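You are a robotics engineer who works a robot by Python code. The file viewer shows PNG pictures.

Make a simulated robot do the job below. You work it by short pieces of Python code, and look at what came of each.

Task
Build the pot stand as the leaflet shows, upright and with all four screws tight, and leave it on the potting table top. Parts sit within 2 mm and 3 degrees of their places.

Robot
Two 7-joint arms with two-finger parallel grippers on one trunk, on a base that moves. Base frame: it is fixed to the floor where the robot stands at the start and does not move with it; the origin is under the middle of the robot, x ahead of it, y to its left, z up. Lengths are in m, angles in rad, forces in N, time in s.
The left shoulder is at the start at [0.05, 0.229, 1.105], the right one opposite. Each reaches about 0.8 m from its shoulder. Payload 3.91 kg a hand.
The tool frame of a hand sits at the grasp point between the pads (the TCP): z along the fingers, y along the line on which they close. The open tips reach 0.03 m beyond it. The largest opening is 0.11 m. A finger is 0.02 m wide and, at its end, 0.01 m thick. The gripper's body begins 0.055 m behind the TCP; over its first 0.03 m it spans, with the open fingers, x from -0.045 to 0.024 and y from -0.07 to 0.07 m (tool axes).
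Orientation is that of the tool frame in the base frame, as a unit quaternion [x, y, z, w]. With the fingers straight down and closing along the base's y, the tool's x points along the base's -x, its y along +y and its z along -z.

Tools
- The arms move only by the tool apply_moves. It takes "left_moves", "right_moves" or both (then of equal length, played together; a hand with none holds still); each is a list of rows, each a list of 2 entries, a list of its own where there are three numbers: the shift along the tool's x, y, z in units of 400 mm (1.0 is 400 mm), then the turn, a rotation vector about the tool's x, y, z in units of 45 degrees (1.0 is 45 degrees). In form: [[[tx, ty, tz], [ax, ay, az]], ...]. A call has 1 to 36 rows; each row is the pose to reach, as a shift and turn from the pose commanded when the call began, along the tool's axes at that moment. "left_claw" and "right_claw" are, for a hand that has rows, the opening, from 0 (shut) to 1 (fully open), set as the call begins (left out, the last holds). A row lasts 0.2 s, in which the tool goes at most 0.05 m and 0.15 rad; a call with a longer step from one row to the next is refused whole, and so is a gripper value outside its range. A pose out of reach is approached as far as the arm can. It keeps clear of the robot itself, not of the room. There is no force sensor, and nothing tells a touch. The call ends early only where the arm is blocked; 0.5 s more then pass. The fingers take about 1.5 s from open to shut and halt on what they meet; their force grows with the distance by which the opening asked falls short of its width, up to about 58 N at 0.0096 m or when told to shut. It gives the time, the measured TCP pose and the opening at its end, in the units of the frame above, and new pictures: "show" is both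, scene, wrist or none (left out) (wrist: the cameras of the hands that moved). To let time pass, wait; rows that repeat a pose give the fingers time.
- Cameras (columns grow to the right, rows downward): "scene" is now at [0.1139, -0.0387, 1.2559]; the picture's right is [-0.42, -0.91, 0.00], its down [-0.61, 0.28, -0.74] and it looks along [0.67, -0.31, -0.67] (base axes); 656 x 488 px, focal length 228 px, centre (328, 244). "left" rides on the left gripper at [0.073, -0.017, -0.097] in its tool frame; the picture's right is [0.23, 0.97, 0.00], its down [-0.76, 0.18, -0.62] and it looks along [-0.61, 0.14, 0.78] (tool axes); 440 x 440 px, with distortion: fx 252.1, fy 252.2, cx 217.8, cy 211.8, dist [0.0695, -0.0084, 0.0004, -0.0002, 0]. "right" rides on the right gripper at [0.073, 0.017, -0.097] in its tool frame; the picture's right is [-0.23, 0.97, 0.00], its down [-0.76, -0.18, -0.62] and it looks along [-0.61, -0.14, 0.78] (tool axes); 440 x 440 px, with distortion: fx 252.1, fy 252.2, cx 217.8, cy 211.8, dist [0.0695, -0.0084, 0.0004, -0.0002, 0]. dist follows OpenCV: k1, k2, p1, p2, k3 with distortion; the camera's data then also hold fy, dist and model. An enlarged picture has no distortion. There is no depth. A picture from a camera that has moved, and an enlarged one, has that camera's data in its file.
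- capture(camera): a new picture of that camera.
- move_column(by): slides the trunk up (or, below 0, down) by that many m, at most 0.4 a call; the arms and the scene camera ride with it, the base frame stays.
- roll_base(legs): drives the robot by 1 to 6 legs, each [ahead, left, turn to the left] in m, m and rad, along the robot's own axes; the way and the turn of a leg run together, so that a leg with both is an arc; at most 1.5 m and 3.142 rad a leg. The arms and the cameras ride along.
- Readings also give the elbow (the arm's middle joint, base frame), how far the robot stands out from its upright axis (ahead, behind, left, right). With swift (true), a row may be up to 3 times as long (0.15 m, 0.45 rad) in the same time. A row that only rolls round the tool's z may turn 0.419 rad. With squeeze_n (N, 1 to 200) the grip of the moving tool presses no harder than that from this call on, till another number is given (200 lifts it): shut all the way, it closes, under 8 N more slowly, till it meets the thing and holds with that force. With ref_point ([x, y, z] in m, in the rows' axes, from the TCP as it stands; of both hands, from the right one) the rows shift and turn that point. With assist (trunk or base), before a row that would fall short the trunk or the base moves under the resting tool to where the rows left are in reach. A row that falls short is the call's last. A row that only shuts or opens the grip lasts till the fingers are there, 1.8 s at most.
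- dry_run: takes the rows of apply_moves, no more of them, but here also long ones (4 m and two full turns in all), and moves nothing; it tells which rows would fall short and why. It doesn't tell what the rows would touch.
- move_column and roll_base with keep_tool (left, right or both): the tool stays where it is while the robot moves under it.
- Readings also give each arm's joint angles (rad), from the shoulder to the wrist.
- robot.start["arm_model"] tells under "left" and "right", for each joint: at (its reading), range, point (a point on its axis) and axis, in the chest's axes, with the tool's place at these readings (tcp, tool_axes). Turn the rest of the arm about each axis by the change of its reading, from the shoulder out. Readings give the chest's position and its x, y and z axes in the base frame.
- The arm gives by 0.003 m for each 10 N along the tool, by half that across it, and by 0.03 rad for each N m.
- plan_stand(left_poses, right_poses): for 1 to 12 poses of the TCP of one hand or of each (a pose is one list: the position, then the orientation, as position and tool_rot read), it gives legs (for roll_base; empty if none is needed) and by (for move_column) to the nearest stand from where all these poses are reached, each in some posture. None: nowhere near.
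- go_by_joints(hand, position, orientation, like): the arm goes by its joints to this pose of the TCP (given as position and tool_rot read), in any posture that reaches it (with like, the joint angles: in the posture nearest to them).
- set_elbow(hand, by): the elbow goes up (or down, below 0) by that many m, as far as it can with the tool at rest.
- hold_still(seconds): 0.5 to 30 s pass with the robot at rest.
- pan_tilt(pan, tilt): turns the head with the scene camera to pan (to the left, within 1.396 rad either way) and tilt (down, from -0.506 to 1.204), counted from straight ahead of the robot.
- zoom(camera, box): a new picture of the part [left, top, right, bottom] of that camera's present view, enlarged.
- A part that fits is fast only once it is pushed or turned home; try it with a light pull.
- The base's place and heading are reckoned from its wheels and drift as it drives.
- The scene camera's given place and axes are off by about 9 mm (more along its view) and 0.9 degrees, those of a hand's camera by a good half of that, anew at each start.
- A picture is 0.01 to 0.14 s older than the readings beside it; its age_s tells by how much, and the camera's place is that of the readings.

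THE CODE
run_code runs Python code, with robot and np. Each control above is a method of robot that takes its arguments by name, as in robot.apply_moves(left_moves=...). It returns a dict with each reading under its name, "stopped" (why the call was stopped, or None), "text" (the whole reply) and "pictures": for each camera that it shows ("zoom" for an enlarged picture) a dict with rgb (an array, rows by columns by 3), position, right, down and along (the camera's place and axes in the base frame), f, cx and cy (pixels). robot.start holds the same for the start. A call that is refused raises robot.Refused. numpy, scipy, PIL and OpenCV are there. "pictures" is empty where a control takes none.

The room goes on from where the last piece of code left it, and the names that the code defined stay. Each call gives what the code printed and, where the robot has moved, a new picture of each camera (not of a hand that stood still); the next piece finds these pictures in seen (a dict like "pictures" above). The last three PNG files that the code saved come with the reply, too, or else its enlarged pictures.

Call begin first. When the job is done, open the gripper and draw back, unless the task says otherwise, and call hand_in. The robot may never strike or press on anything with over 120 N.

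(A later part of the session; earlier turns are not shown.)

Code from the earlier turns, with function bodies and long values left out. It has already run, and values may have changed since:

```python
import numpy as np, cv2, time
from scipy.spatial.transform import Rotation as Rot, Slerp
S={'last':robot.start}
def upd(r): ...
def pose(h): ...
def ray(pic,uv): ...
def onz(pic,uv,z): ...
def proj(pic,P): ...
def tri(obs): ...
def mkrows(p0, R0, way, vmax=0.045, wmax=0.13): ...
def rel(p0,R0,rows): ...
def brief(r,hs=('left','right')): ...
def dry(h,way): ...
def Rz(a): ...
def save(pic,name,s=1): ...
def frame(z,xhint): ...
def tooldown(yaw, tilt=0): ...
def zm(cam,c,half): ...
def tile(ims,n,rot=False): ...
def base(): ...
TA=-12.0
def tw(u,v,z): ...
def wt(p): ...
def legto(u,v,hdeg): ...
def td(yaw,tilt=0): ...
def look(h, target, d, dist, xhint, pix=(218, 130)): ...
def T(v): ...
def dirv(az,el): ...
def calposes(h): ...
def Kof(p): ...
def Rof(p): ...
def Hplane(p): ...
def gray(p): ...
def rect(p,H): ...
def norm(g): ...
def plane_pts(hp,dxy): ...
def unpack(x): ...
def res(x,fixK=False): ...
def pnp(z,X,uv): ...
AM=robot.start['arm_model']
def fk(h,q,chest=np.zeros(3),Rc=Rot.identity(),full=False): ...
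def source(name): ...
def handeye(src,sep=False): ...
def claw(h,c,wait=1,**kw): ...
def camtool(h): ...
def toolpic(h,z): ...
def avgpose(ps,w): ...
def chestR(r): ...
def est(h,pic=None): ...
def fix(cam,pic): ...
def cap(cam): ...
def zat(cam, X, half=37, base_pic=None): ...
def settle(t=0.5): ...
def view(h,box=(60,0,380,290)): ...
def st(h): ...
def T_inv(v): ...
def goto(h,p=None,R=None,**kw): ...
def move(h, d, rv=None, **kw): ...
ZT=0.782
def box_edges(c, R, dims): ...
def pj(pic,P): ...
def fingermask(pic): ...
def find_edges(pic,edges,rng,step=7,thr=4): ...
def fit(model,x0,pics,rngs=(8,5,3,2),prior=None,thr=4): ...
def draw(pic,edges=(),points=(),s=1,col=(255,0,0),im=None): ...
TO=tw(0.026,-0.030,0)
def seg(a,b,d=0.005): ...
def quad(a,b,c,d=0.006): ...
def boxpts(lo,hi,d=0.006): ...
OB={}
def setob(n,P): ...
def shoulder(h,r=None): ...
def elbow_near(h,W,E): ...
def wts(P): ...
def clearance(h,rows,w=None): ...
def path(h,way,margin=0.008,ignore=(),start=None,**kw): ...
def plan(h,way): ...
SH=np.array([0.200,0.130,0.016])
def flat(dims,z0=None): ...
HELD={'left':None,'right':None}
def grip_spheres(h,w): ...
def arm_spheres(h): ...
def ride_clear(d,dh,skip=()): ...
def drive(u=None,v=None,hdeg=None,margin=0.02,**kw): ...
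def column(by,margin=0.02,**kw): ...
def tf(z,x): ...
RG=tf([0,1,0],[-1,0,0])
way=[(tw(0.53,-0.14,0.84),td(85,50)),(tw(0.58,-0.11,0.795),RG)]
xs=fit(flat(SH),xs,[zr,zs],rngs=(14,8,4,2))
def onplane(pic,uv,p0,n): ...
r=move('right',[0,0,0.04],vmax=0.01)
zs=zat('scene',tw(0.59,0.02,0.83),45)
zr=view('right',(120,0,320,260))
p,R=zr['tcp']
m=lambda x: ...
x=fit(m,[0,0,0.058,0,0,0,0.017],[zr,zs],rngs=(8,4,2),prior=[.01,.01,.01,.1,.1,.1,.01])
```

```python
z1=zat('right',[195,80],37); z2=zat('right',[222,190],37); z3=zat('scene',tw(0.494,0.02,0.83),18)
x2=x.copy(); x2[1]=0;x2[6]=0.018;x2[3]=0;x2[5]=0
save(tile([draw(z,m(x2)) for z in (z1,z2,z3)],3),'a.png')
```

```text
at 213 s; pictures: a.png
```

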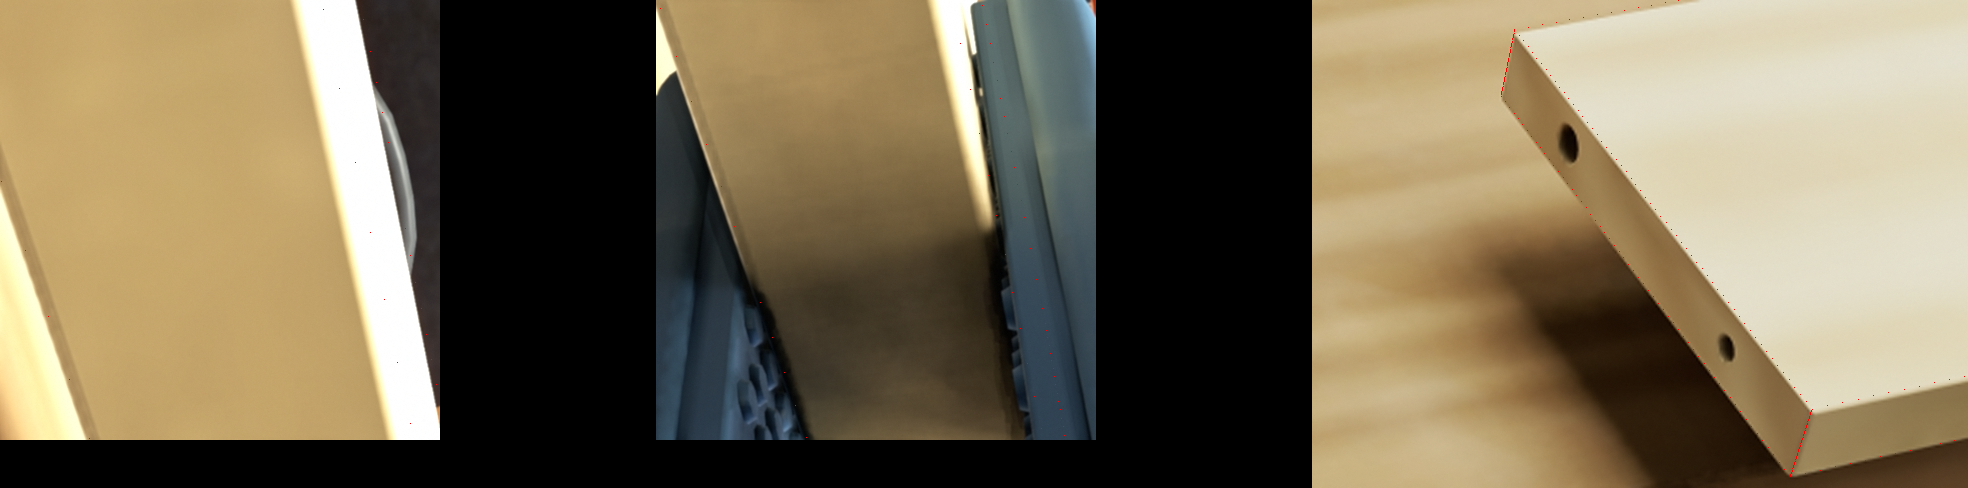

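```python
ZT=0.780; SH=np.array([0.200,0.130,0.018])
def boxsph(c,R,dims,r=0.009):
    P=boxpts(-np.array(dims)/2+r*0.99,np.array(dims)/2-r*0.99,0.025); return np.c_[np.array(c)+R.apply(P),np.full(len(P),r)]
HELD['right']=boxsph([0,0,0.0585],Rot.identity(),[0.2,0.018,0.13])
d=np.array([np.cos(np.radians(125)),np.sin(np.radians(125)),0]); cH=np.array([0.20,-0.06,0.92])
RH=tf(d,[0,0,-1]); pH=tw(*(cH-0.0585*d))
way=[(tw(0.5,-0.09,0.92),tf([-0.15,1,0],[-1,0,-0.3])),(pH,RH)]
plan('right',way)
RL=td(125,0); pL=tw(*(cH+0.035*d+[0,0,0.075]))
plan('left',[(pL+[0,0,0.10],RL),(pL,RL)])
```

```text
every row is in reach {'table': (0.042, 'hand')}
every row is in reach {}
at 213 s; pictures: scene
```

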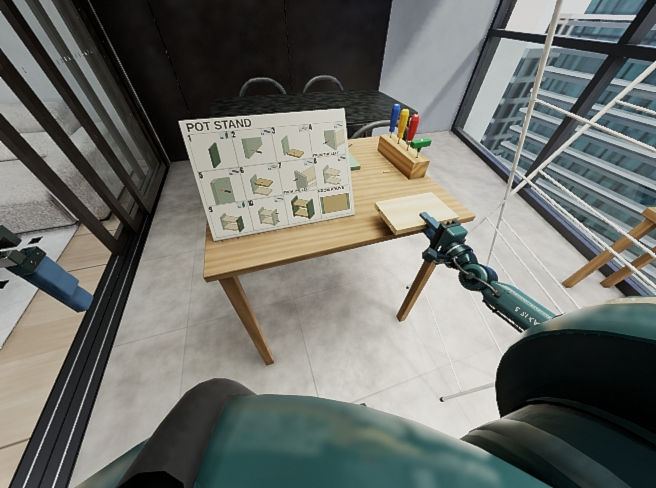

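```python
r=path('right',way)
r=goto('left',pL+[0,0,0.10],RL,claw=0.45)
r=upd(robot.pan_tilt(pan=-0.1,tilt=0.7)); settle()
p,R=est('right'); cS=p+R.apply([-0.0008,0,0.0585])
zl=view('left'); zs=zat('scene',cS,75)
m=lambda x:box_edges(cS+R.apply(x[:3]),R*Rot.from_rotvec(x[3:6]),[0.2,0.018,0.13])
x=fit(m,np.zeros(6),[zl,zs],rngs=(8,4,2),prior=[.01,.01,.01,.1,.1,.1]);print(x)
save(tile([draw(zl,m(x)),draw(zs,m(x))],2),'a.png',1.3)
```

```text
clear {'table': (0.042, 'hand')}
right uvz [ 0.2338 -0.1085  0.9198] z [-0.571  0.821  0.005] y [-0.821 -0.571 -0.006] w 0.0176 q [-0.12  0.48 -0.39  2.35 -2.85  0.43 -3.02] elb [ 0.51 -0.49  0.81]
left uvz [ 0.1797 -0.0321  1.0954] z [-0.001 -0.008 -1.   ] y [-0.819 -0.574  0.006] w 0.05 q [ 2.14 -0.01 -1.84  1.04 -0.94  1.65 -1.53] elb [-0.06 -0.21  1.25]
n 240 med px 0.2
[ 0.0029 -0.001   0.0001  0.003  -0.0007 -0.0013]
at 221 s; pictures: scene, right, left, a.png
```

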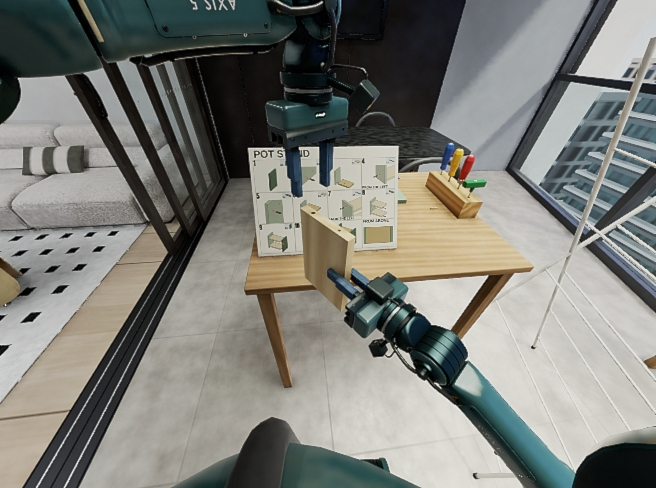

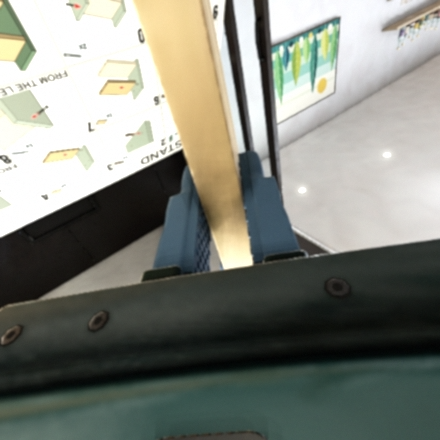

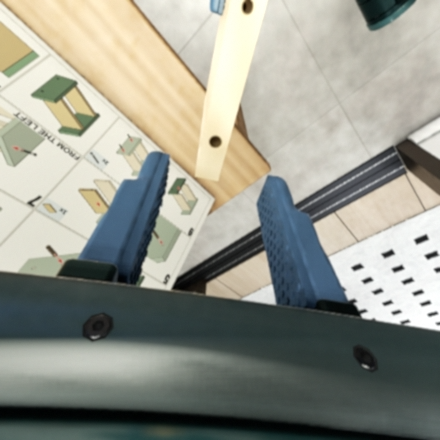

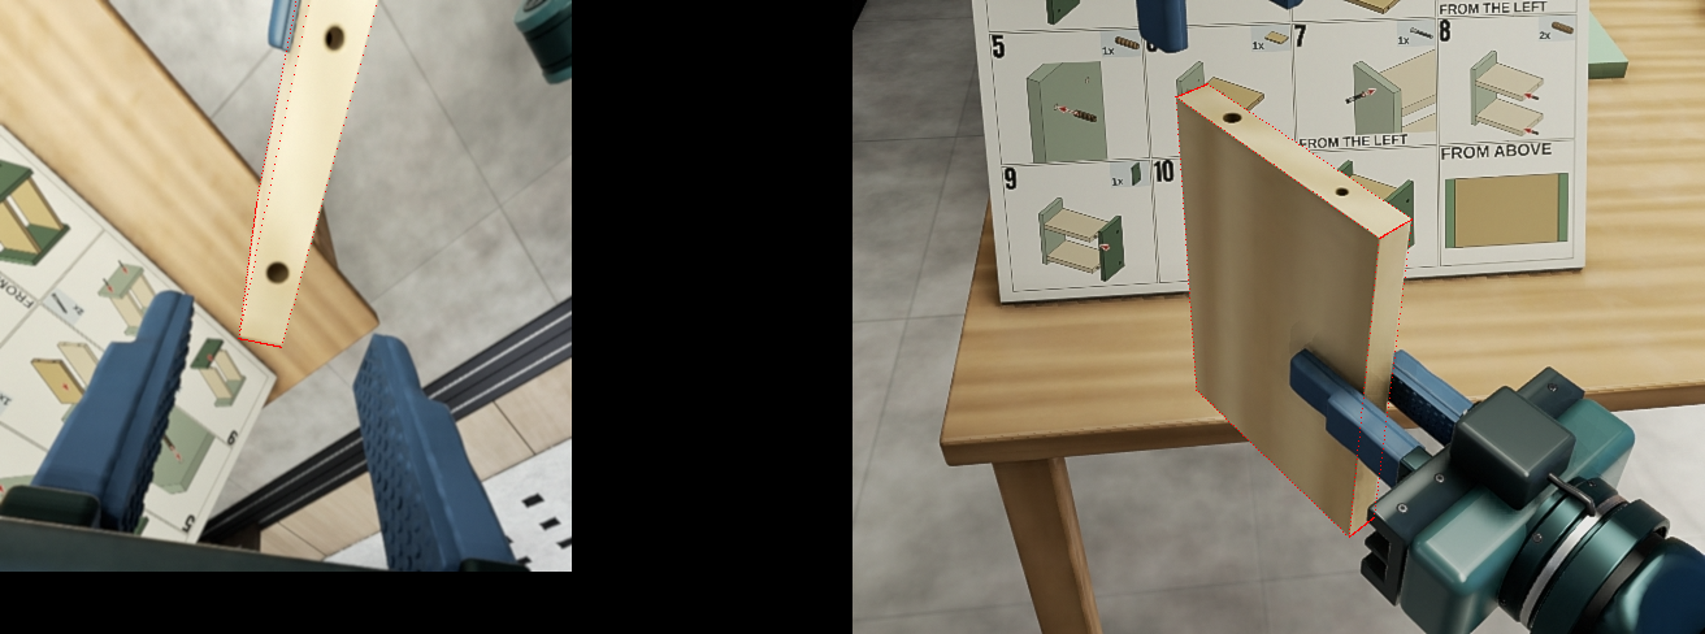

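```python
cS2=cS+R.apply([0.0015,-0.0005,0]); RL=R*frame([1,0,0],[0,0,-1]); pL=cS2+R.apply([-0.075,0,0.035])
r=goto('left',pL+[0,0,0.06],RL); r=goto('left',pL,RL,vmax=0.015); r=goto('left',pL,RL); 
r=claw('left',0); st('left'); st('right')
r=claw('right',0.5); HELD['right']=None
HELD['left']=boxsph([0.035,0,0.075],Rot.identity(),[0.13,0.018,0.2])
p,R=est('right'); r=goto('right',p+R.apply([0,0,-0.05])+T([0.0,0,0]),R,vmax=0.015); st('left')
```

```text
left uvz [ 0.1813 -0.0319  1.0554] z [ 0.001  0.01  -1.   ] y [-0.824 -0.566 -0.006] w 0.05 q [ 2.1   0.02 -1.89  1.14 -0.97  1.54 -1.49] elb [-0.07 -0.2   1.24]
left uvz [ 0.1799 -0.0308  0.9939] z [-0.001  0.008 -1.   ] y [-0.819 -0.574 -0.004] w 0.05 q [ 2.02  0.04 -1.93  1.24 -1.04  1.42 -1.44] elb [-0.08 -0.18  1.22]
left uvz [ 0.1818 -0.0317  0.9955] z [ 0.001  0.008 -1.   ] y [-0.823 -0.568 -0.005] w 0.05 q [ 2.02  0.03 -1.93  1.24 -1.03  1.42 -1.44] elb [-0.08 -0.19  1.22]
left uvz [ 0.1817 -0.0314  0.9952] z [ 0.001  0.004 -1.   ] y [-0.821 -0.571 -0.003] w 0.0178 q [ 2.02  0.03 -1.93  1.23 -1.03  1.43 -1.44] elb [-0.08 -0.19  1.22]
right uvz [ 0.2346 -0.1078  0.9195] z [-0.574  0.819  0.002] y [-0.819 -0.574 -0.002] w 0.0176 q [-0.12  0.49 -0.39  2.35 -2.84  0.43 -3.02] elb [ 0.51 -0.49  0.81]
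right uvz [ 0.2621 -0.149   0.9211] z [-0.573  0.82   0.001] y [-0.82  -0.573 -0.002] w 0.0549 q [-0.31  0.61 -0.28  2.47 -2.83  0.34 -2.99] elb [ 0.54 -0.54  0.84]
left uvz [ 0.1813 -0.0315  0.9945] z [ 0.     0.008 -1.   ] y [-0.822 -0.569 -0.005] w 0.0178 q [ 2.02  0.03 -1.93  1.24 -1.04  1.42 -1.44] elb [-0.08 -0.19  1.22]
at 227 s; pictures: scene, right, left
```

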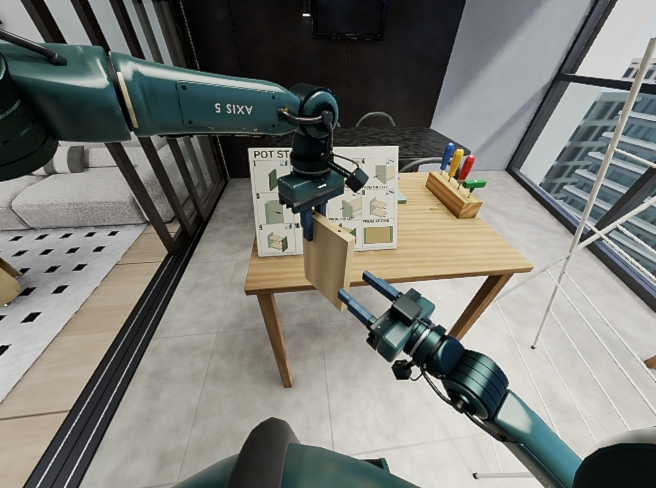

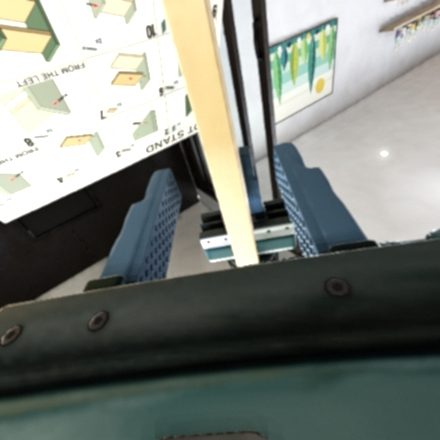

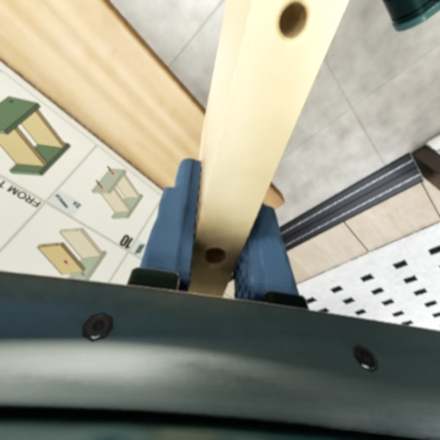

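```python
r=path('left',[(tw(0.10,0.0,1.02),td(115,0)),(tw(-0.12,-0.14,1.03),td(90,0))])
way=[(tw(0.36,-0.10,0.93),td(95,50)),(tw(0.42,-0.12,0.98),td(60,5))]
plan('right',way)
r=path('right',way)
```

```text
clear {'table': (0.044, 'hand')}
left uvz [-0.1189 -0.1406  1.0317] z [ 0.002  0.001 -1.   ] y [-1.    -0.002 -0.002] w 0.0178 q [ 2.29  1.06 -1.97  2.03 -1.16  1.64 -2.21] elb [-0.35 -0.33  1.19]
right hand would fall short: row 2, 3, 4, 5, 6, 7, 8, 9, 10, 11, 12, 13, 14, 15, 16 (row 2: joint 4, 5 at its end (1 is at the shoulder); short by 0.015 m and 0.122 rad; another posture of the arm reaches the last pose; with assist the robot looks for a place from which the rows are in reach) {}
Traceback (most recent call last):
  File "code56", line 4, in <module>
    r=path('right',way)
  File "code41", line 47, in path
    r=_path0(h,way,start=(p0,R0),**kw)
  File "code36", line 9, in path
    if 'every row is in reach' not in t: raise RuntimeError(t)
                                         ^^^^^^^^^^^^^^^^^^^^^
RuntimeError: right hand would fall short: row 2, 3, 4, 5, 6, 7, 8, 9, 10, 11, 12, 13, 14, 15 (row 2: joint 4, 5 at its end (1 is at the shoulder); short by 0.015 m and 0.122 rad; another posture of the arm reaches the last pose; with assist the robot looks for a place from which the rows are in reach)
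at 229 s; pictures: scene, right, left
```

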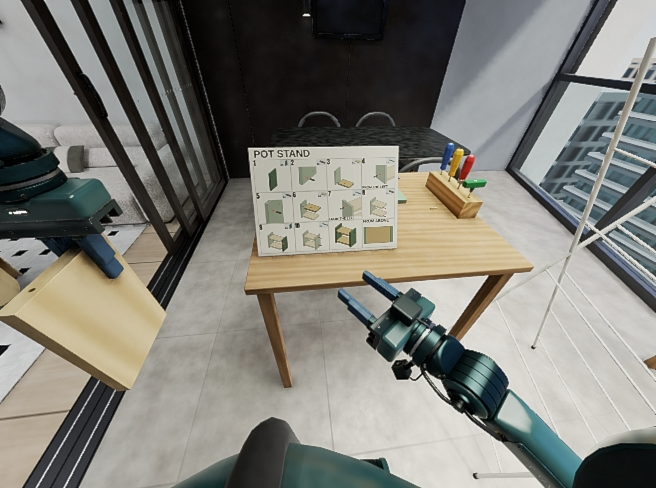

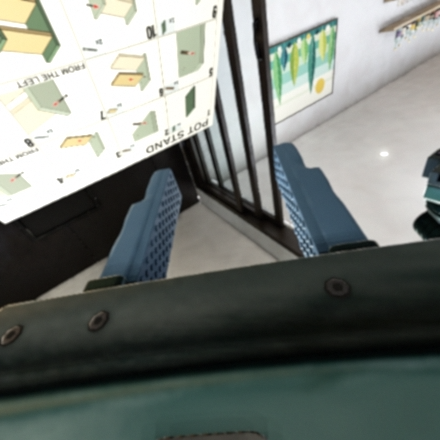

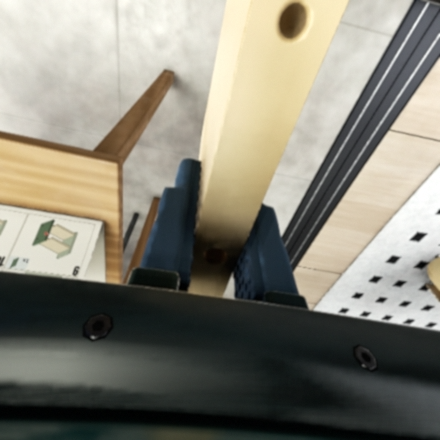

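```python
RNG={h:np.array(AM[h]['range']) for h in('left','right')}
_AX={h:np.array(AM[h]['axis'])/np.linalg.norm(AM[h]['axis'],axis=1)[:,None] for h in RNG}; _PT={h:np.array(AM[h]['point']) for h in RNG}; _AT={h:np.array(AM[h]['at']) for h in RNG}
_TA={h:Rot.from_matrix(np.array(AM[h]['tool_axes']).T).as_matrix() for h in RNG}
def fkm(h,q):
    R=np.eye(3);t=np.zeros(3);P=np.zeros((7,3));A=np.zeros((7,3))
    for i in range(7):
        a=_AX[h][i];pt=_PT[h][i];P[i]=R@pt+t;A[i]=R@a
        Ri=cv2.Rodrigues(a*(q[i]-_AT[h][i]))[0];t=t+R@(pt-Ri@pt);R=R@Ri
    return R@AM[h]['tcp']+t,R@_TA[h],P,A
def chest(at=None):
    if at is None: r=S['last']; return np.array(r['chest position']),chestR(r)
    return tw(at[0],at[1],at[3]),Rz(TA+at[2])
def ik(h,p,R,q0,qpref=None,at=None,iters=60):
    c,Rc=chest(at);pt=Rc.inv().apply(p-c);Rt=(Rc.inv()*R).as_matrix();q=np.array(q0,float);lo,hi=RNG[h].T
    for it in range(iters):
        pp,Rm,P,A=fkm(h,q);e=np.r_[pt-pp,cv2.Rodrigues(Rt@Rm.T)[0].ravel()*0.3]
        J=np.r_[np.cross(A,pp-P).T,A.T*0.3];Ji=J.T@np.linalg.inv(J@J.T+1e-4*np.eye(6))
        dq=Ji@e
        if it<iters-12:
            g=0.6*(np.maximum(lo+0.35-q,0)-np.maximum(q-hi+0.35,0))
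            if qpref is not None: g=g+0.1*(np.array(qpref)-q)
            dq=dq+(np.eye(7)-Ji@J)@g
        q=np.clip(q+dq*min(1,0.4/(np.abs(dq).max()+1e-9)),lo,hi)
    return q,np.linalg.norm(e)
QHOME={'left':np.array([1.8,0.9,-1.6,1.9,-1.3,1.5,-1.8]),'right':np.array([1.7,1.0,-1.6,1.9,-1.4,1.4,-1.8])}
def margin(h,q): return float(np.minimum(q-RNG[h][:,0],RNG[h][:,1]-q).min())
def iks(h,p,R,at=None,n=14,pref=None):
    rs=np.random.RandomState(0);out=[];c,Rc=chest(at)
    for k in range(n):
        q0=(QHOME[h] if pref is None else np.array(pref)) if k==0 else rs.uniform(*RNG[h].T)*0.8
        q,e=ik(h,p,R,q0,pref,at)
        if e<1e-3 and all(np.abs(q-o).max()>0.5 for o in out): out.append(q)
    for q in out: print('  q',q.round(2),'m',round(margin(h,q),2),'elb',wt(c+Rc.apply(fkm(h,q)[2][3])).round(2))
    return out
def jclear(h,qs):
    c,Rc=chest();G=grip_spheres(h,S['last'][h+'_grip_width']);best={};tr=[]
    for q in qs:
        p,Rm,Pj,A=fkm(h,q);Ar=np.concatenate([seg(Pj[5],Pj[3],0.03)[1:],seg(Pj[3],Pj[1],0.04)])
        P=wts(c+Rc.apply(np.concatenate([p+G[:,:3]@Rm.T,Ar,[Pj[3]]])));rad=np.r_[G[:,3],np.full(len(Ar),0.048),0.065]
        dd={n:(t.query(P)[0]-rad).min() for n,t in OB.items()}
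        qq=np.maximum(np.maximum([0,0,0.745]-P,P-[0.82,0.69,ZT+0.02]),0);dd['table']=(np.linalg.norm(qq,axis=1)-rad).min()
        for n,v in dd.items():
            if v<best.get(n,(0.1,))[0]: best[n]=(round(float(v),3),)
        tr.append(wt(c+Rc.apply(p)))
    return best,np.array(tr)
def gojoints(h,p,R,pref=None,marg=0.04):
    q,e=ik(h,p,R,QHOME[h] if pref is None else pref,QHOME[h] if pref is None else pref); assert e<1e-3,(e,q)
    q0=np.array(S['last'][h+'_joint angles']);b,tr=jclear(h,q0+np.outer(np.linspace(0,1,30),q-q0))
    print('q',q.round(2),b,'tcp range',tr.min(0),tr.max(0))
    if any(v[0]<marg for v in b.values()): raise RuntimeError('joint path clearance')
    r=upd(robot.go_by_joints(hand=h,position=p.tolist(),orientation=R.as_quat().tolist(),like=q.tolist())); print(r['stopped']); st(h); return r
r=gojoints('right',tw(0.42,-0.12,0.98),td(60,5))
```

```text
q [ 1.86  1.1  -1.63  2.04 -1.46  1.67 -1.69] {'table': (0.094,)} tcp range [ 0.1922 -0.1488  0.8867] [ 0.42   -0.0981  0.98  ]
None
right uvz [ 0.4201 -0.1198  0.9803] z [ 0.045  0.072 -0.996] y [-0.868  0.497 -0.003] w 0.0549 q [ 1.81  1.1  -1.57  2.04 -1.46  1.71 -1.69] elb [ 0.64 -0.33  1.12]
at 233 s; pictures: scene, right
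```

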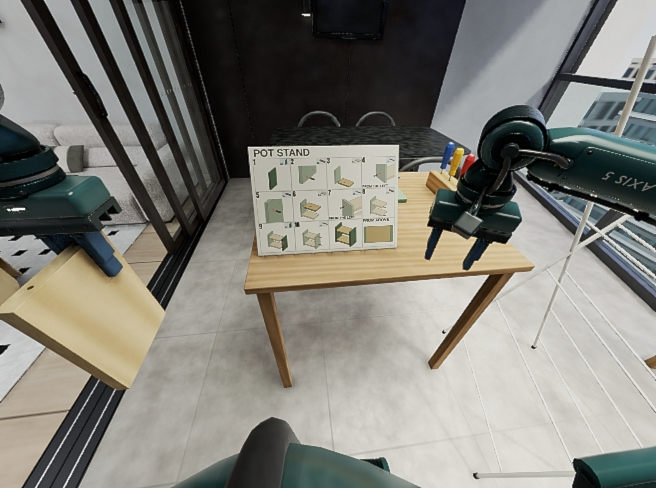

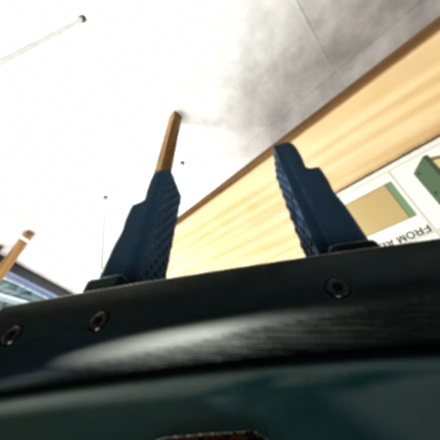

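```python
r=goto('left',tw(-0.24,-0.16,1.03),td(90,0))
r=goto('right',tw(0.46,-0.10,0.98),td(50,5))
r=drive(0.14,-0.38); r=drive(0.25,-0.27)
st('right')
zs=zat('scene',tw(0.64,0.30,0.8),40); save(draw(zs,points=[tw(0.677,0.335,0.784),tw(0.7356,0.2602,0.78)]),'a.png')
```

```text
left uvz [-0.2415 -0.1609  1.0303] z [ 0.002 -0.006 -1.   ] y [-1.     0.003 -0.002] w 0.0178 q [ 2.36  1.39 -1.98  1.97 -1.3   1.86 -2.54] elb [-0.39 -0.41  1.13]
right uvz [ 0.4594 -0.1004  0.9799] z [ 0.053  0.069 -0.996] y [-0.765  0.644  0.004] w 0.0549 q [ 1.8   1.15 -1.57  1.94 -1.49  1.72 -1.66] elb [ 0.65 -0.33  1.12]
base [ 0.1404 -0.3808  0.    ] 89.35 None
base [ 0.2503 -0.2719  0.    ] 89.46 None
right uvz [0.5681 0.1503 0.9807] z [ 0.054  0.07  -0.996] y [-0.768  0.641  0.003] w 0.0549 q [ 1.8   1.15 -1.57  1.94 -1.49  1.72 -1.66] elb [ 0.76 -0.08  1.12]
at 239 s; pictures: scene, right, left, a.png
```

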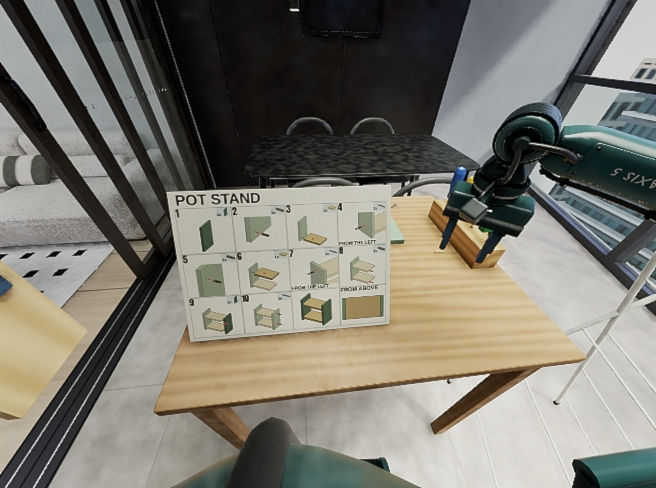

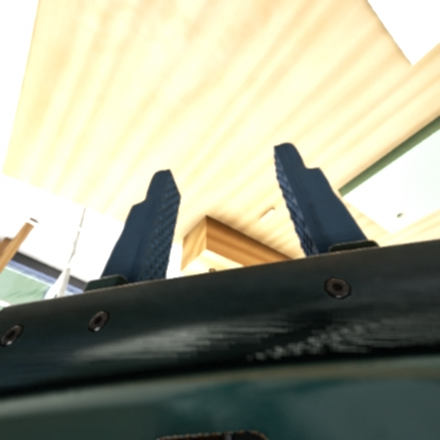

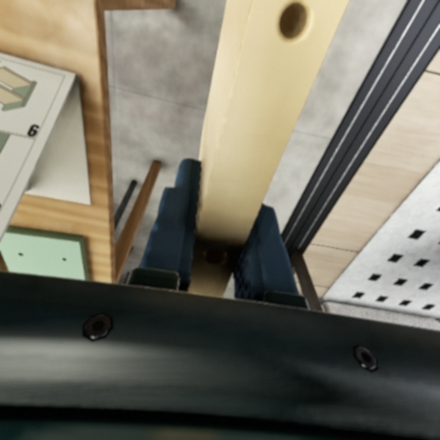

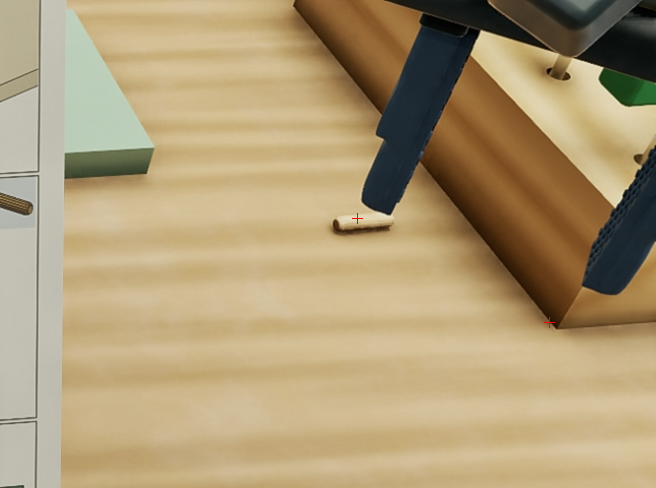

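```python
D4=tw(0.677,0.331,0.784)
r=goto('right',tw(0.62,0.29,0.90),td(40,5)); settle(); z1=zat('right',D4,37)
r=goto('right',tw(0.645,0.331,0.87),td(0,20)); settle(); z2=zat('right',D4,37)
save(tile([z1,z2],2),'a.png',1.5)
```

```text
clear {'tee': (0.053, 'hand')}
right uvz [0.6212 0.289  0.8991] z [ 0.07   0.056 -0.996] y [-0.643  0.766 -0.002] w 0.0549 q [ 1.61  0.86 -1.62  1.26 -1.63  1.53 -1.87] elb [ 0.71 -0.01  1.09]
clear {'tee': (0.051, 'hand')}
right uvz [0.6433 0.3308 0.8713] z [ 0.343  0.    -0.939] y [-0.001  1.     0.   ] w 0.0549 q [ 1.58  0.62 -1.74  0.93 -1.8   1.55 -1.25] elb [0.64 0.04 1.08]
at 244 s; pictures: scene, right, a.png
```

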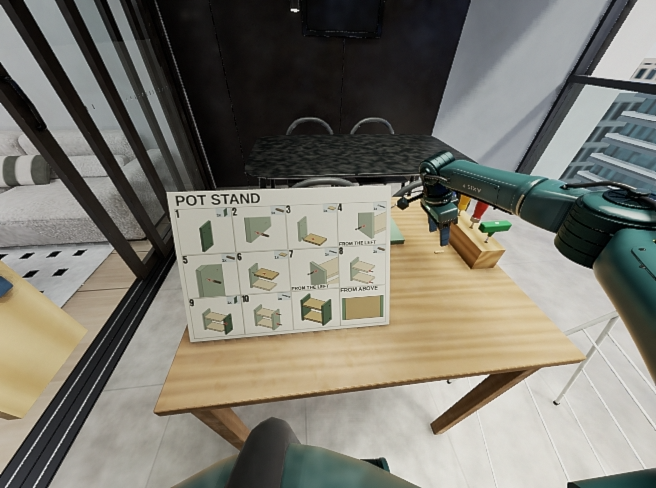

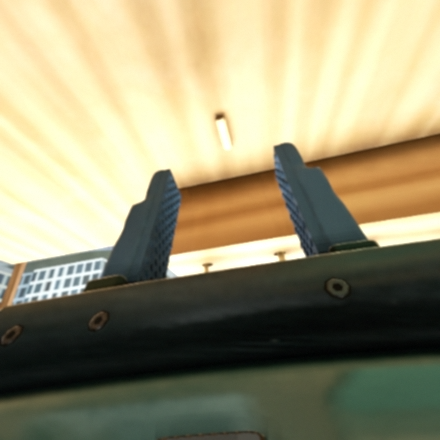

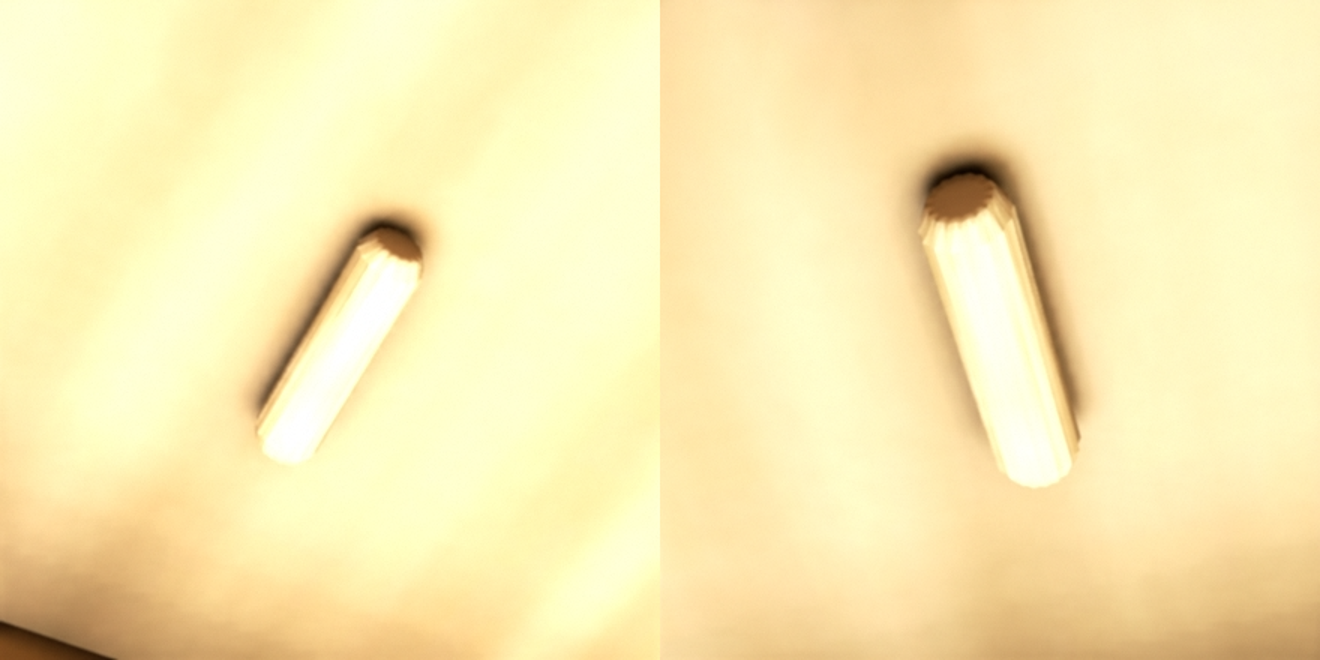

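```python
def circ(c,a,r,n=36):
    M=frame(a,[0.3,0.5,0.81] if abs(np.dot(a,[0.3,0.5,0.81]))<0.9 else [1,0,0]).as_matrix();t=np.linspace(0,2*np.pi,n,endpoint=False)
    return c+r*(np.outer(np.cos(t),M[:,0])+np.outer(np.sin(t),M[:,1]))
def drawc(pic,circles,s=1,col=(255,0,0),im=None):
    if im is None: im=cv2.resize(pic['rgb'],None,fx=s,fy=s,interpolation=cv2.INTER_CUBIC) if s!=1 else pic['rgb'].copy()
    for c,a,r in circles:
        for q in (pj(pic,circ(np.array(c),np.array(a),r))+0.5)*s-0.5:
            if np.abs(q).max()<5000: cv2.circle(im,(int(round(q[0])),int(round(q[1]))),1 if s>1.2 else 0,col,-1)
    return im
def dowel_c(p0,a,L=0.030): return [(p0,a,0.0029),(p0+a*0.002,a,0.004),(p0+a*(L-0.002),a,0.004),(p0+a*L,a,0.0029)]
def px(x,y,s=1.5,ox=0,oy=0): return ((x-ox+0.5)/s-0.5,(y-oy+0.5)/s-0.5)
A_,e=tri([(z1,px(391,243)),(z2,px(962,196,ox=660))]); B_,e2=tri([(z1,px(288,444)),(z2,px(1036,462,ox=660))])
print(wt(A_),e,wt(B_),e2,np.linalg.norm(B_-A_))
A_=onz(z2,px(962,196,ox=660),0.784);B_=onz(z2,px(1036,462,ox=660),0.784);a=(B_-A_)/np.linalg.norm(B_-A_); print(wt(A_),T_inv(a),np.linalg.norm(B_-A_))
save(tile([drawc(z,dowel_c(A_,a),1.5) for z in(z1,z2)],2),'a.png')
```

```text
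[0.6645 0.3312 0.7826] [0.0003, 0.0003] [0.6904 0.3321 0.7872] [0.0005, 0.0005] 0.026332655665021173
[0.663  0.3312 0.784 ] [0.9998 0.0178 0.    ] 0.029827046821662408
at 244 s; pictures: a.png
```

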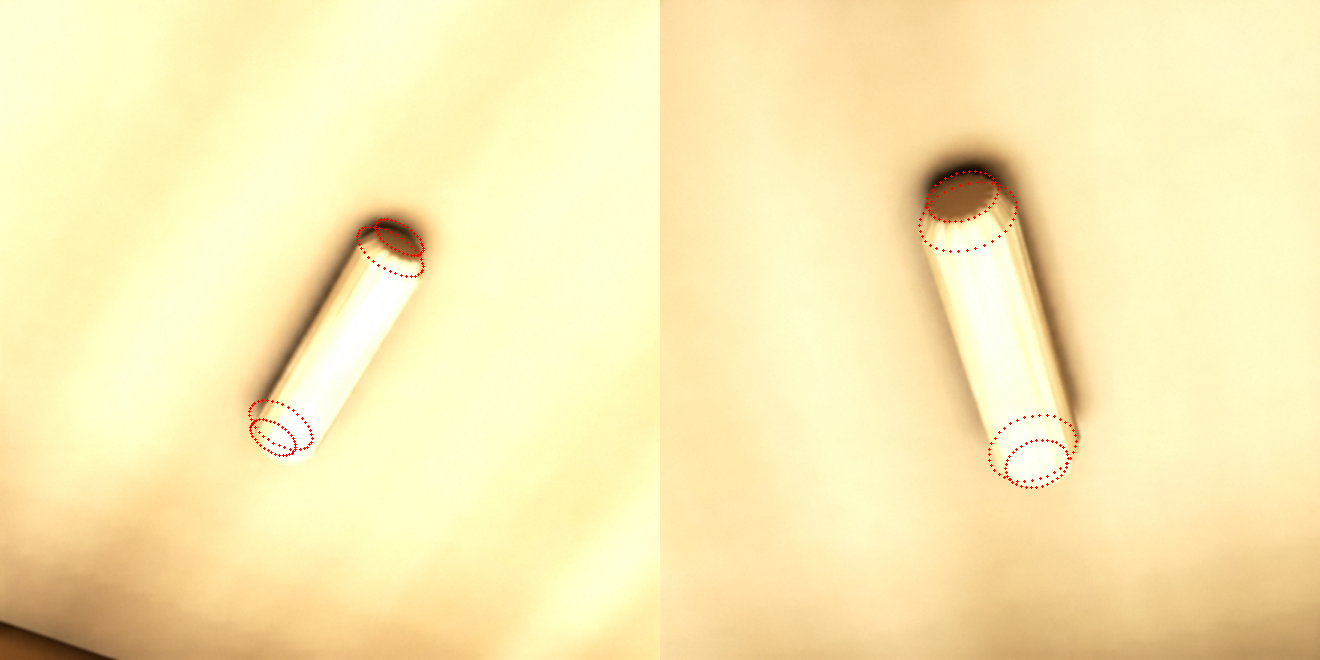

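```python
print(wt(onz(z1,px(391,243),0.784)),wt(onz(z1,px(288,444),0.784)))
settle(1); z3=zat('right',D4,37)
RD=td(2,45)
def dowel_grasp(A_,R,gap=0.001,back=0.0055):
    a=R.apply([-1,0,1]);a[2]=0;a/=np.linalg.norm(a)
    c1=A_+a*back; c1[2]=ZT+gap
    return c1-R.apply([0.01,0,0.03])
pD=dowel_grasp(A_,RD)
r=goto('right',pD+T([-0.005,0,0.035]),RD,claw=0.25); settle(); z4=zat('right',D4,37)
save(tile([drawc(z,dowel_c(A_,a),1.5) for z in(z3,z4)],2),'a.png')
```

```text
[0.6641 0.3308 0.784 ] [0.6931 0.3338 0.784 ]
clear {'leaflet': (0.047, 'arm'), 'rack': (0.058, 'finger'), 'table': (0.057, 'hand')}
right uvz [0.65   0.3312 0.8436] z [ 0.703  0.025 -0.71 ] y [-0.036  0.999 -0.   ] w 0.0274 q [ 1.54  0.5  -1.94  0.95 -2.08  1.59 -1.08] elb [0.61 0.06 1.07]
at 246 s; pictures: scene, right, a.png
```

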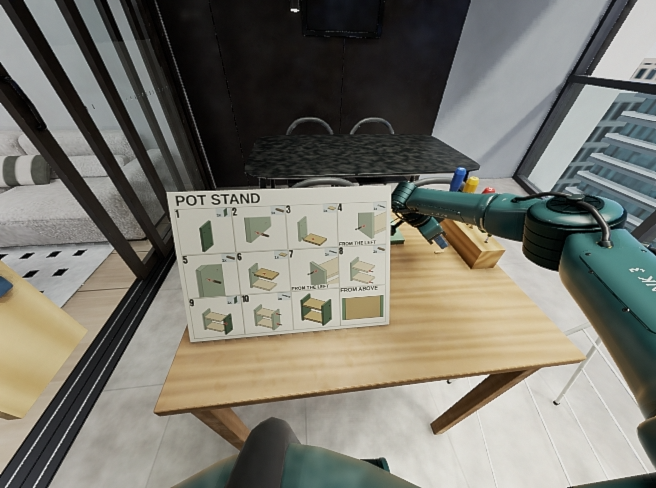

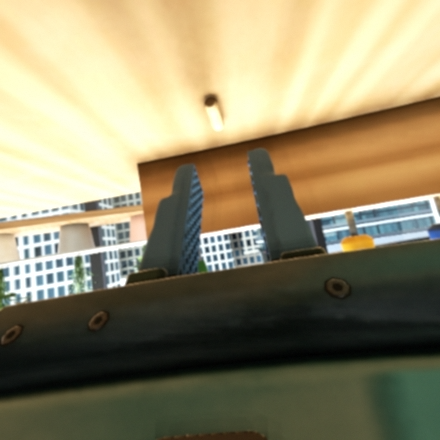

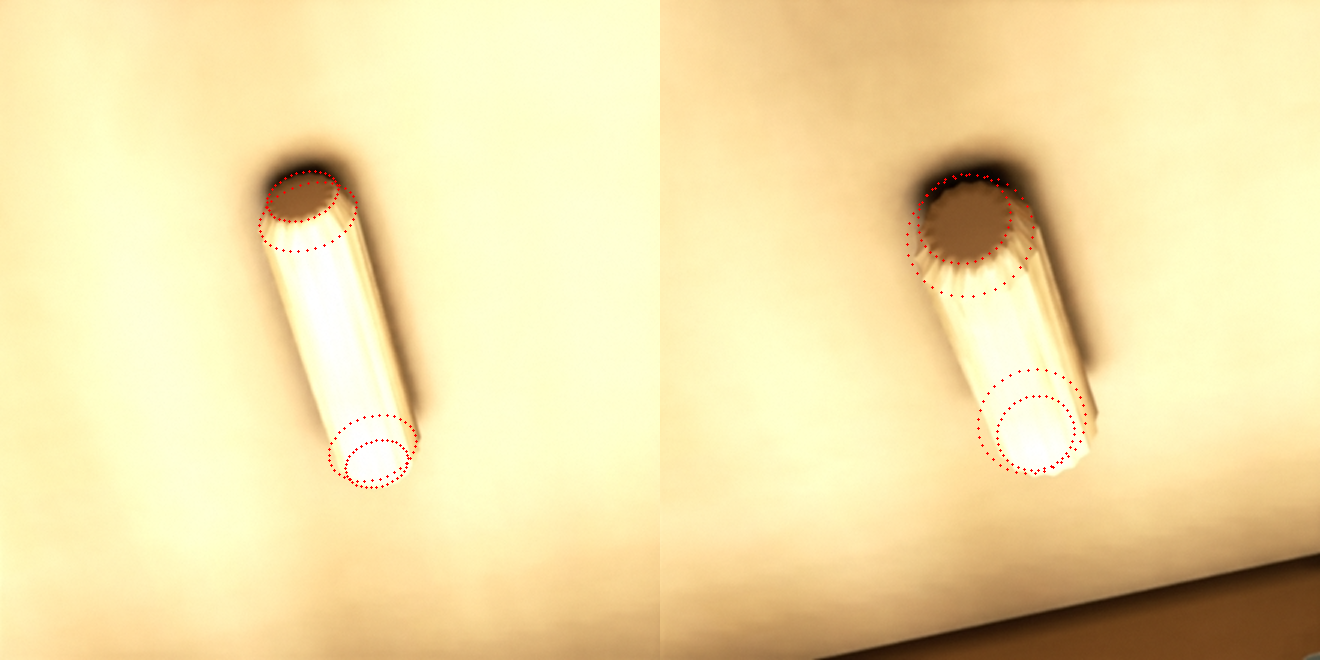

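```python
def fine(h,p,R=None,n=2,**kw):
    for i in range(n):
        r=goto(h,p,R,quiet=True,hold=1,**kw)
        q,Rq=est(h)
        if np.linalg.norm(q-p)<0.0006 and (R is None or (Rq.inv()*R).magnitude()<0.003): break
    st(h); return r
A_=tw(0.6635,0.3314,0.784); RD=td(3,45); pD=dowel_grasp(A_,RD,gap=0.0007)
fine('right',pD+[0,0,0.008],RD,vmax=0.012)
move('right',T_inv(pD-est('right')[0]),vmax=0.005,hold=1)
r=claw('right',0,squeeze_n=30); st('right')
z1=zat('right',[222,150],37)
move('right',[-0.005,0,0.05],vmax=0.015); settle(); st('right')
z2=zat('right',[222,150],37); z3=zat('scene',est('right')[0],20)
save(tile([z1,z2],2),'a.png',1.5); save(z3,'b.png')
```

```text
right uvz [0.6539 0.3314 0.8164] z [ 0.707  0.035 -0.706] y [-0.051  0.999 -0.001] w 0.0274 q [ 1.49  0.48 -1.95  0.91 -2.09  1.54 -1.07] elb [0.61 0.06 1.05]
clear {'leaflet': (0.055, 'arm'), 'rack': (0.053, 'finger'), 'table': (0.022, 'hand')}
right uvz [0.655  0.3305 0.8095] z [ 0.707  0.036 -0.707] y [-0.051  0.999 -0.   ] w 0.0274 q [ 1.48  0.48 -1.95  0.9  -2.1   1.52 -1.07] elb [0.61 0.06 1.05]
right uvz [0.6551 0.3309 0.8096] z [ 0.707  0.035 -0.706] y [-0.051  0.999 -0.001] w 0.0063 q [ 1.48  0.48 -1.95  0.9  -2.1   1.52 -1.07] elb [0.61 0.06 1.05]
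clear {'leaflet': (0.047, 'arm'), 'rack': (0.055, 'finger'), 'tee': (0.058, 'finger'), 'table': (0.035, 'hand')}
right uvz [0.6504 0.3315 0.8594] z [ 0.707  0.036 -0.706] y [-0.051  0.999  0.   ] w 0.0063 q [ 1.57  0.52 -1.94  0.99 -2.08  1.61 -1.09] elb [0.62 0.05 1.08]
right uvz [0.6498 0.3316 0.8595] z [ 0.707  0.037 -0.706] y [-0.053  0.999 -0.001] w 0.0063 q [ 1.57  0.51 -1.94  0.99 -2.08  1.61 -1.09] elb [0.62 0.05 1.08]
at 252 s; pictures: scene, right, a.png, b.png
```

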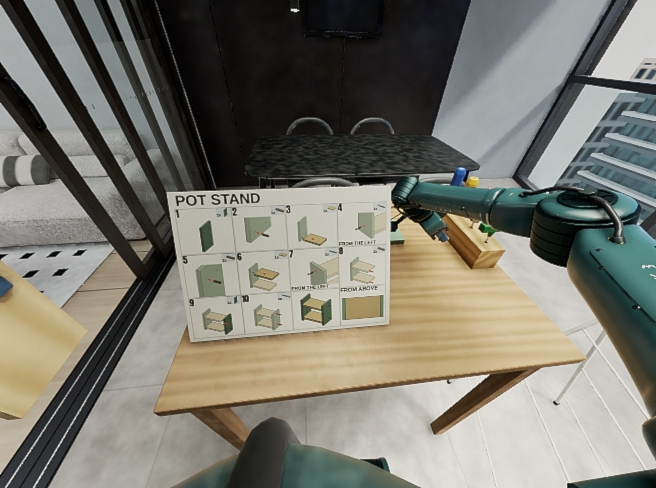

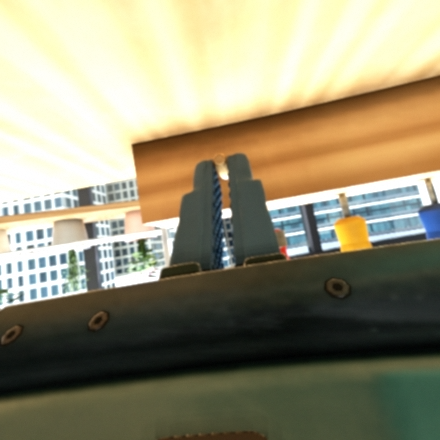

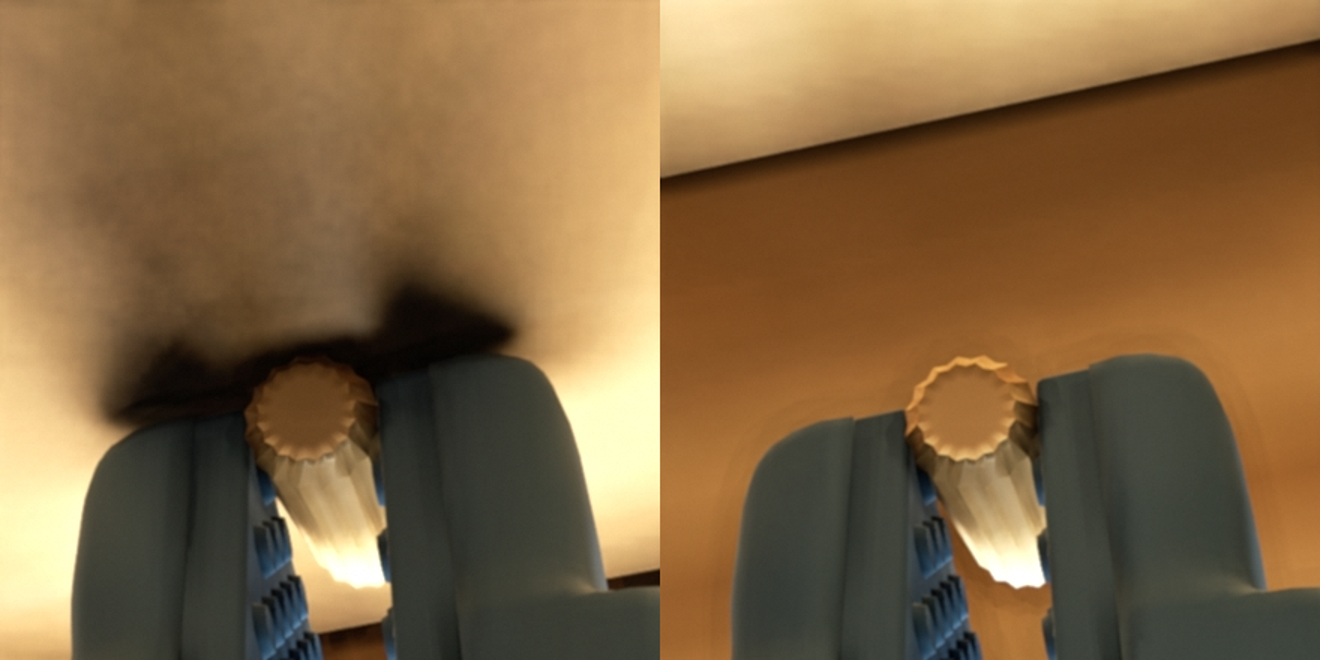

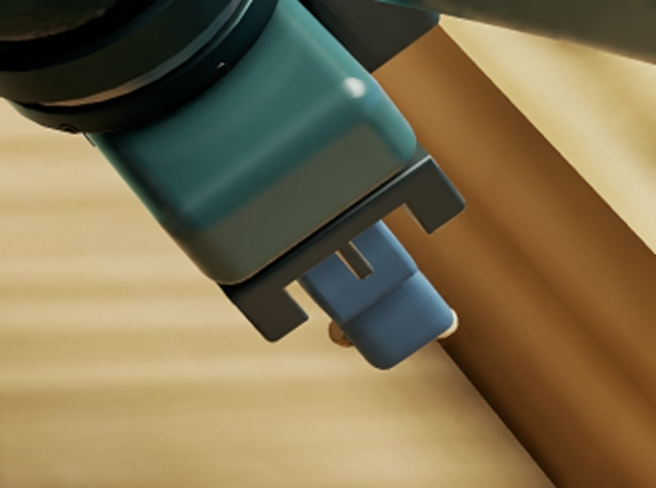

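```python
r=path('right',[(tw(0.63,0.28,0.93),td(20,25)),(tw(0.57,0.14,1.0),td(70,5))])
r=drive(0.15,-0.37); r=drive(0.05,-0.60)
def rb(x,y,z):
    b,Rb=base(); return b+Rb.apply([x,y,z])
def hdg(): return np.degrees(S['last']['robot x, y, heading'][2])-TA
r=goto('right',rb(0.30,-0.33,1.0),td(hdg()-10,0))
r=goto('left',rb(0.29,0.40,1.03),td(hdg(),0))
r=column(0.10)
r=drive(hdeg=0)
r=drive(-0.38,-0.40)
r=upd(robot.pan_tilt(pan=0.5,tilt=0.6))
```

```text
clear {'leaflet': (0.033, 'hand'), 'tee': (0.052, 'finger')}
right uvz [0.5704 0.1384 1.001 ] z [ 0.032  0.086 -0.996] y [-0.939  0.345 -0.001] w 0.0063 q [ 1.92  1.18 -1.64  1.97 -1.43  1.72 -2.01] elb [ 0.76 -0.1   1.13]
base [ 0.1511 -0.3666  0.    ] 89.29 None
base [ 0.0485 -0.6006  0.    ] 89.75 None
right uvz [ 0.3807 -0.3022  0.9993] z [-0.004  0.    -1.   ] y [-0.983  0.181  0.004] w 0.0063 q [ 1.94  1.46 -1.55  2.27 -1.28  1.83 -2.12] elb [ 0.59 -0.51  1.11]
left uvz [-0.3502 -0.3096  1.029 ] z [-0.    -0.001 -1.   ] y [-1.  0.  0.] w 0.0178 q [ 2.38  1.6  -1.87  2.15 -1.3   2.01 -2.52] elb [-0.49 -0.54  1.09]
chest 1.183 None {}
base [ 0.0471 -0.603   0.    ] 0.08 None
base [-0.3761 -0.4019  0.    ] -0.55 None
at 271 s; pictures: scene, right, left
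```

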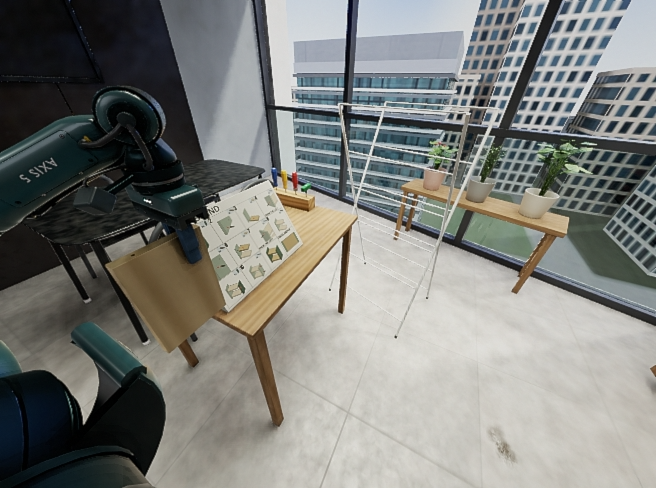

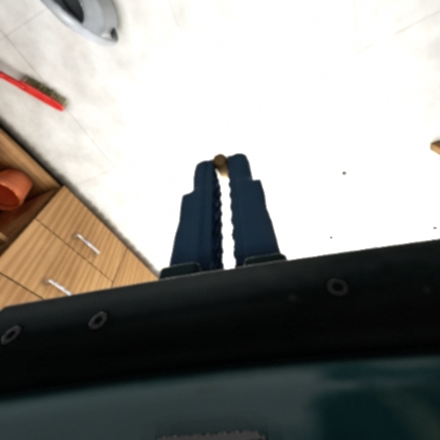

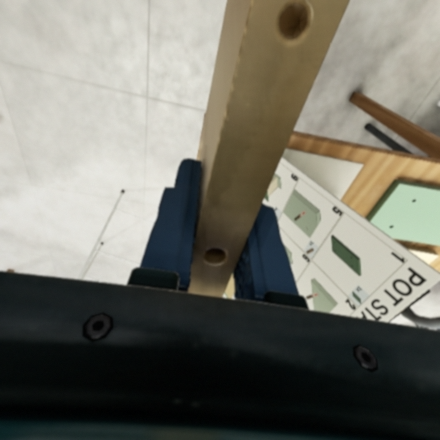

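```python
TL_,TW_=0.82,0.69
def tab_model(x):
    f=lambda u,v,z: tw(x[0],x[1],0)+Rz(TA+np.degrees(x[2])).apply([u,v,z])
    c=[f(0,0,ZT),f(TL_,0,ZT),f(TL_,TW_,ZT),f(0,TW_,ZT)]
    return [(c[i],c[(i+1)%4]) for i in range(4)]
def reloc(pics,rngs=(10,6,3),apply=True,x0=(0,0,0)):
    global TO,TA
    x=fit(tab_model,x0,pics,rngs=rngs,prior=[0.03,0.03,0.03]); print('table shift',x)
    ims=[draw(p,tab_model(x)) for p in pics]
    if apply: TO=tw(x[0],x[1],0); TA=TA+np.degrees(x[2])
    return ims
zs=zat('scene',[270,260],90)
save(draw(zs,tab_model([0,0,0]),points=[tw(0.0243,0.1156,0.784),tw(0.444,0.113,0.784)]),'a.png')
r=drive(-0.39,0.52)
r=upd(robot.pan_tilt(pan=0.0,tilt=0.7))
zs=zat('scene',tw(0.25,0.35,0.78),120)
save(draw(zs,tab_model([0,0,0]),s=1.5),'b.png')
```

```text
base [-0.3974  0.5146  0.    ] -0.38 None
at 281 s; pictures: scene, right, left, a.png, b.png
```

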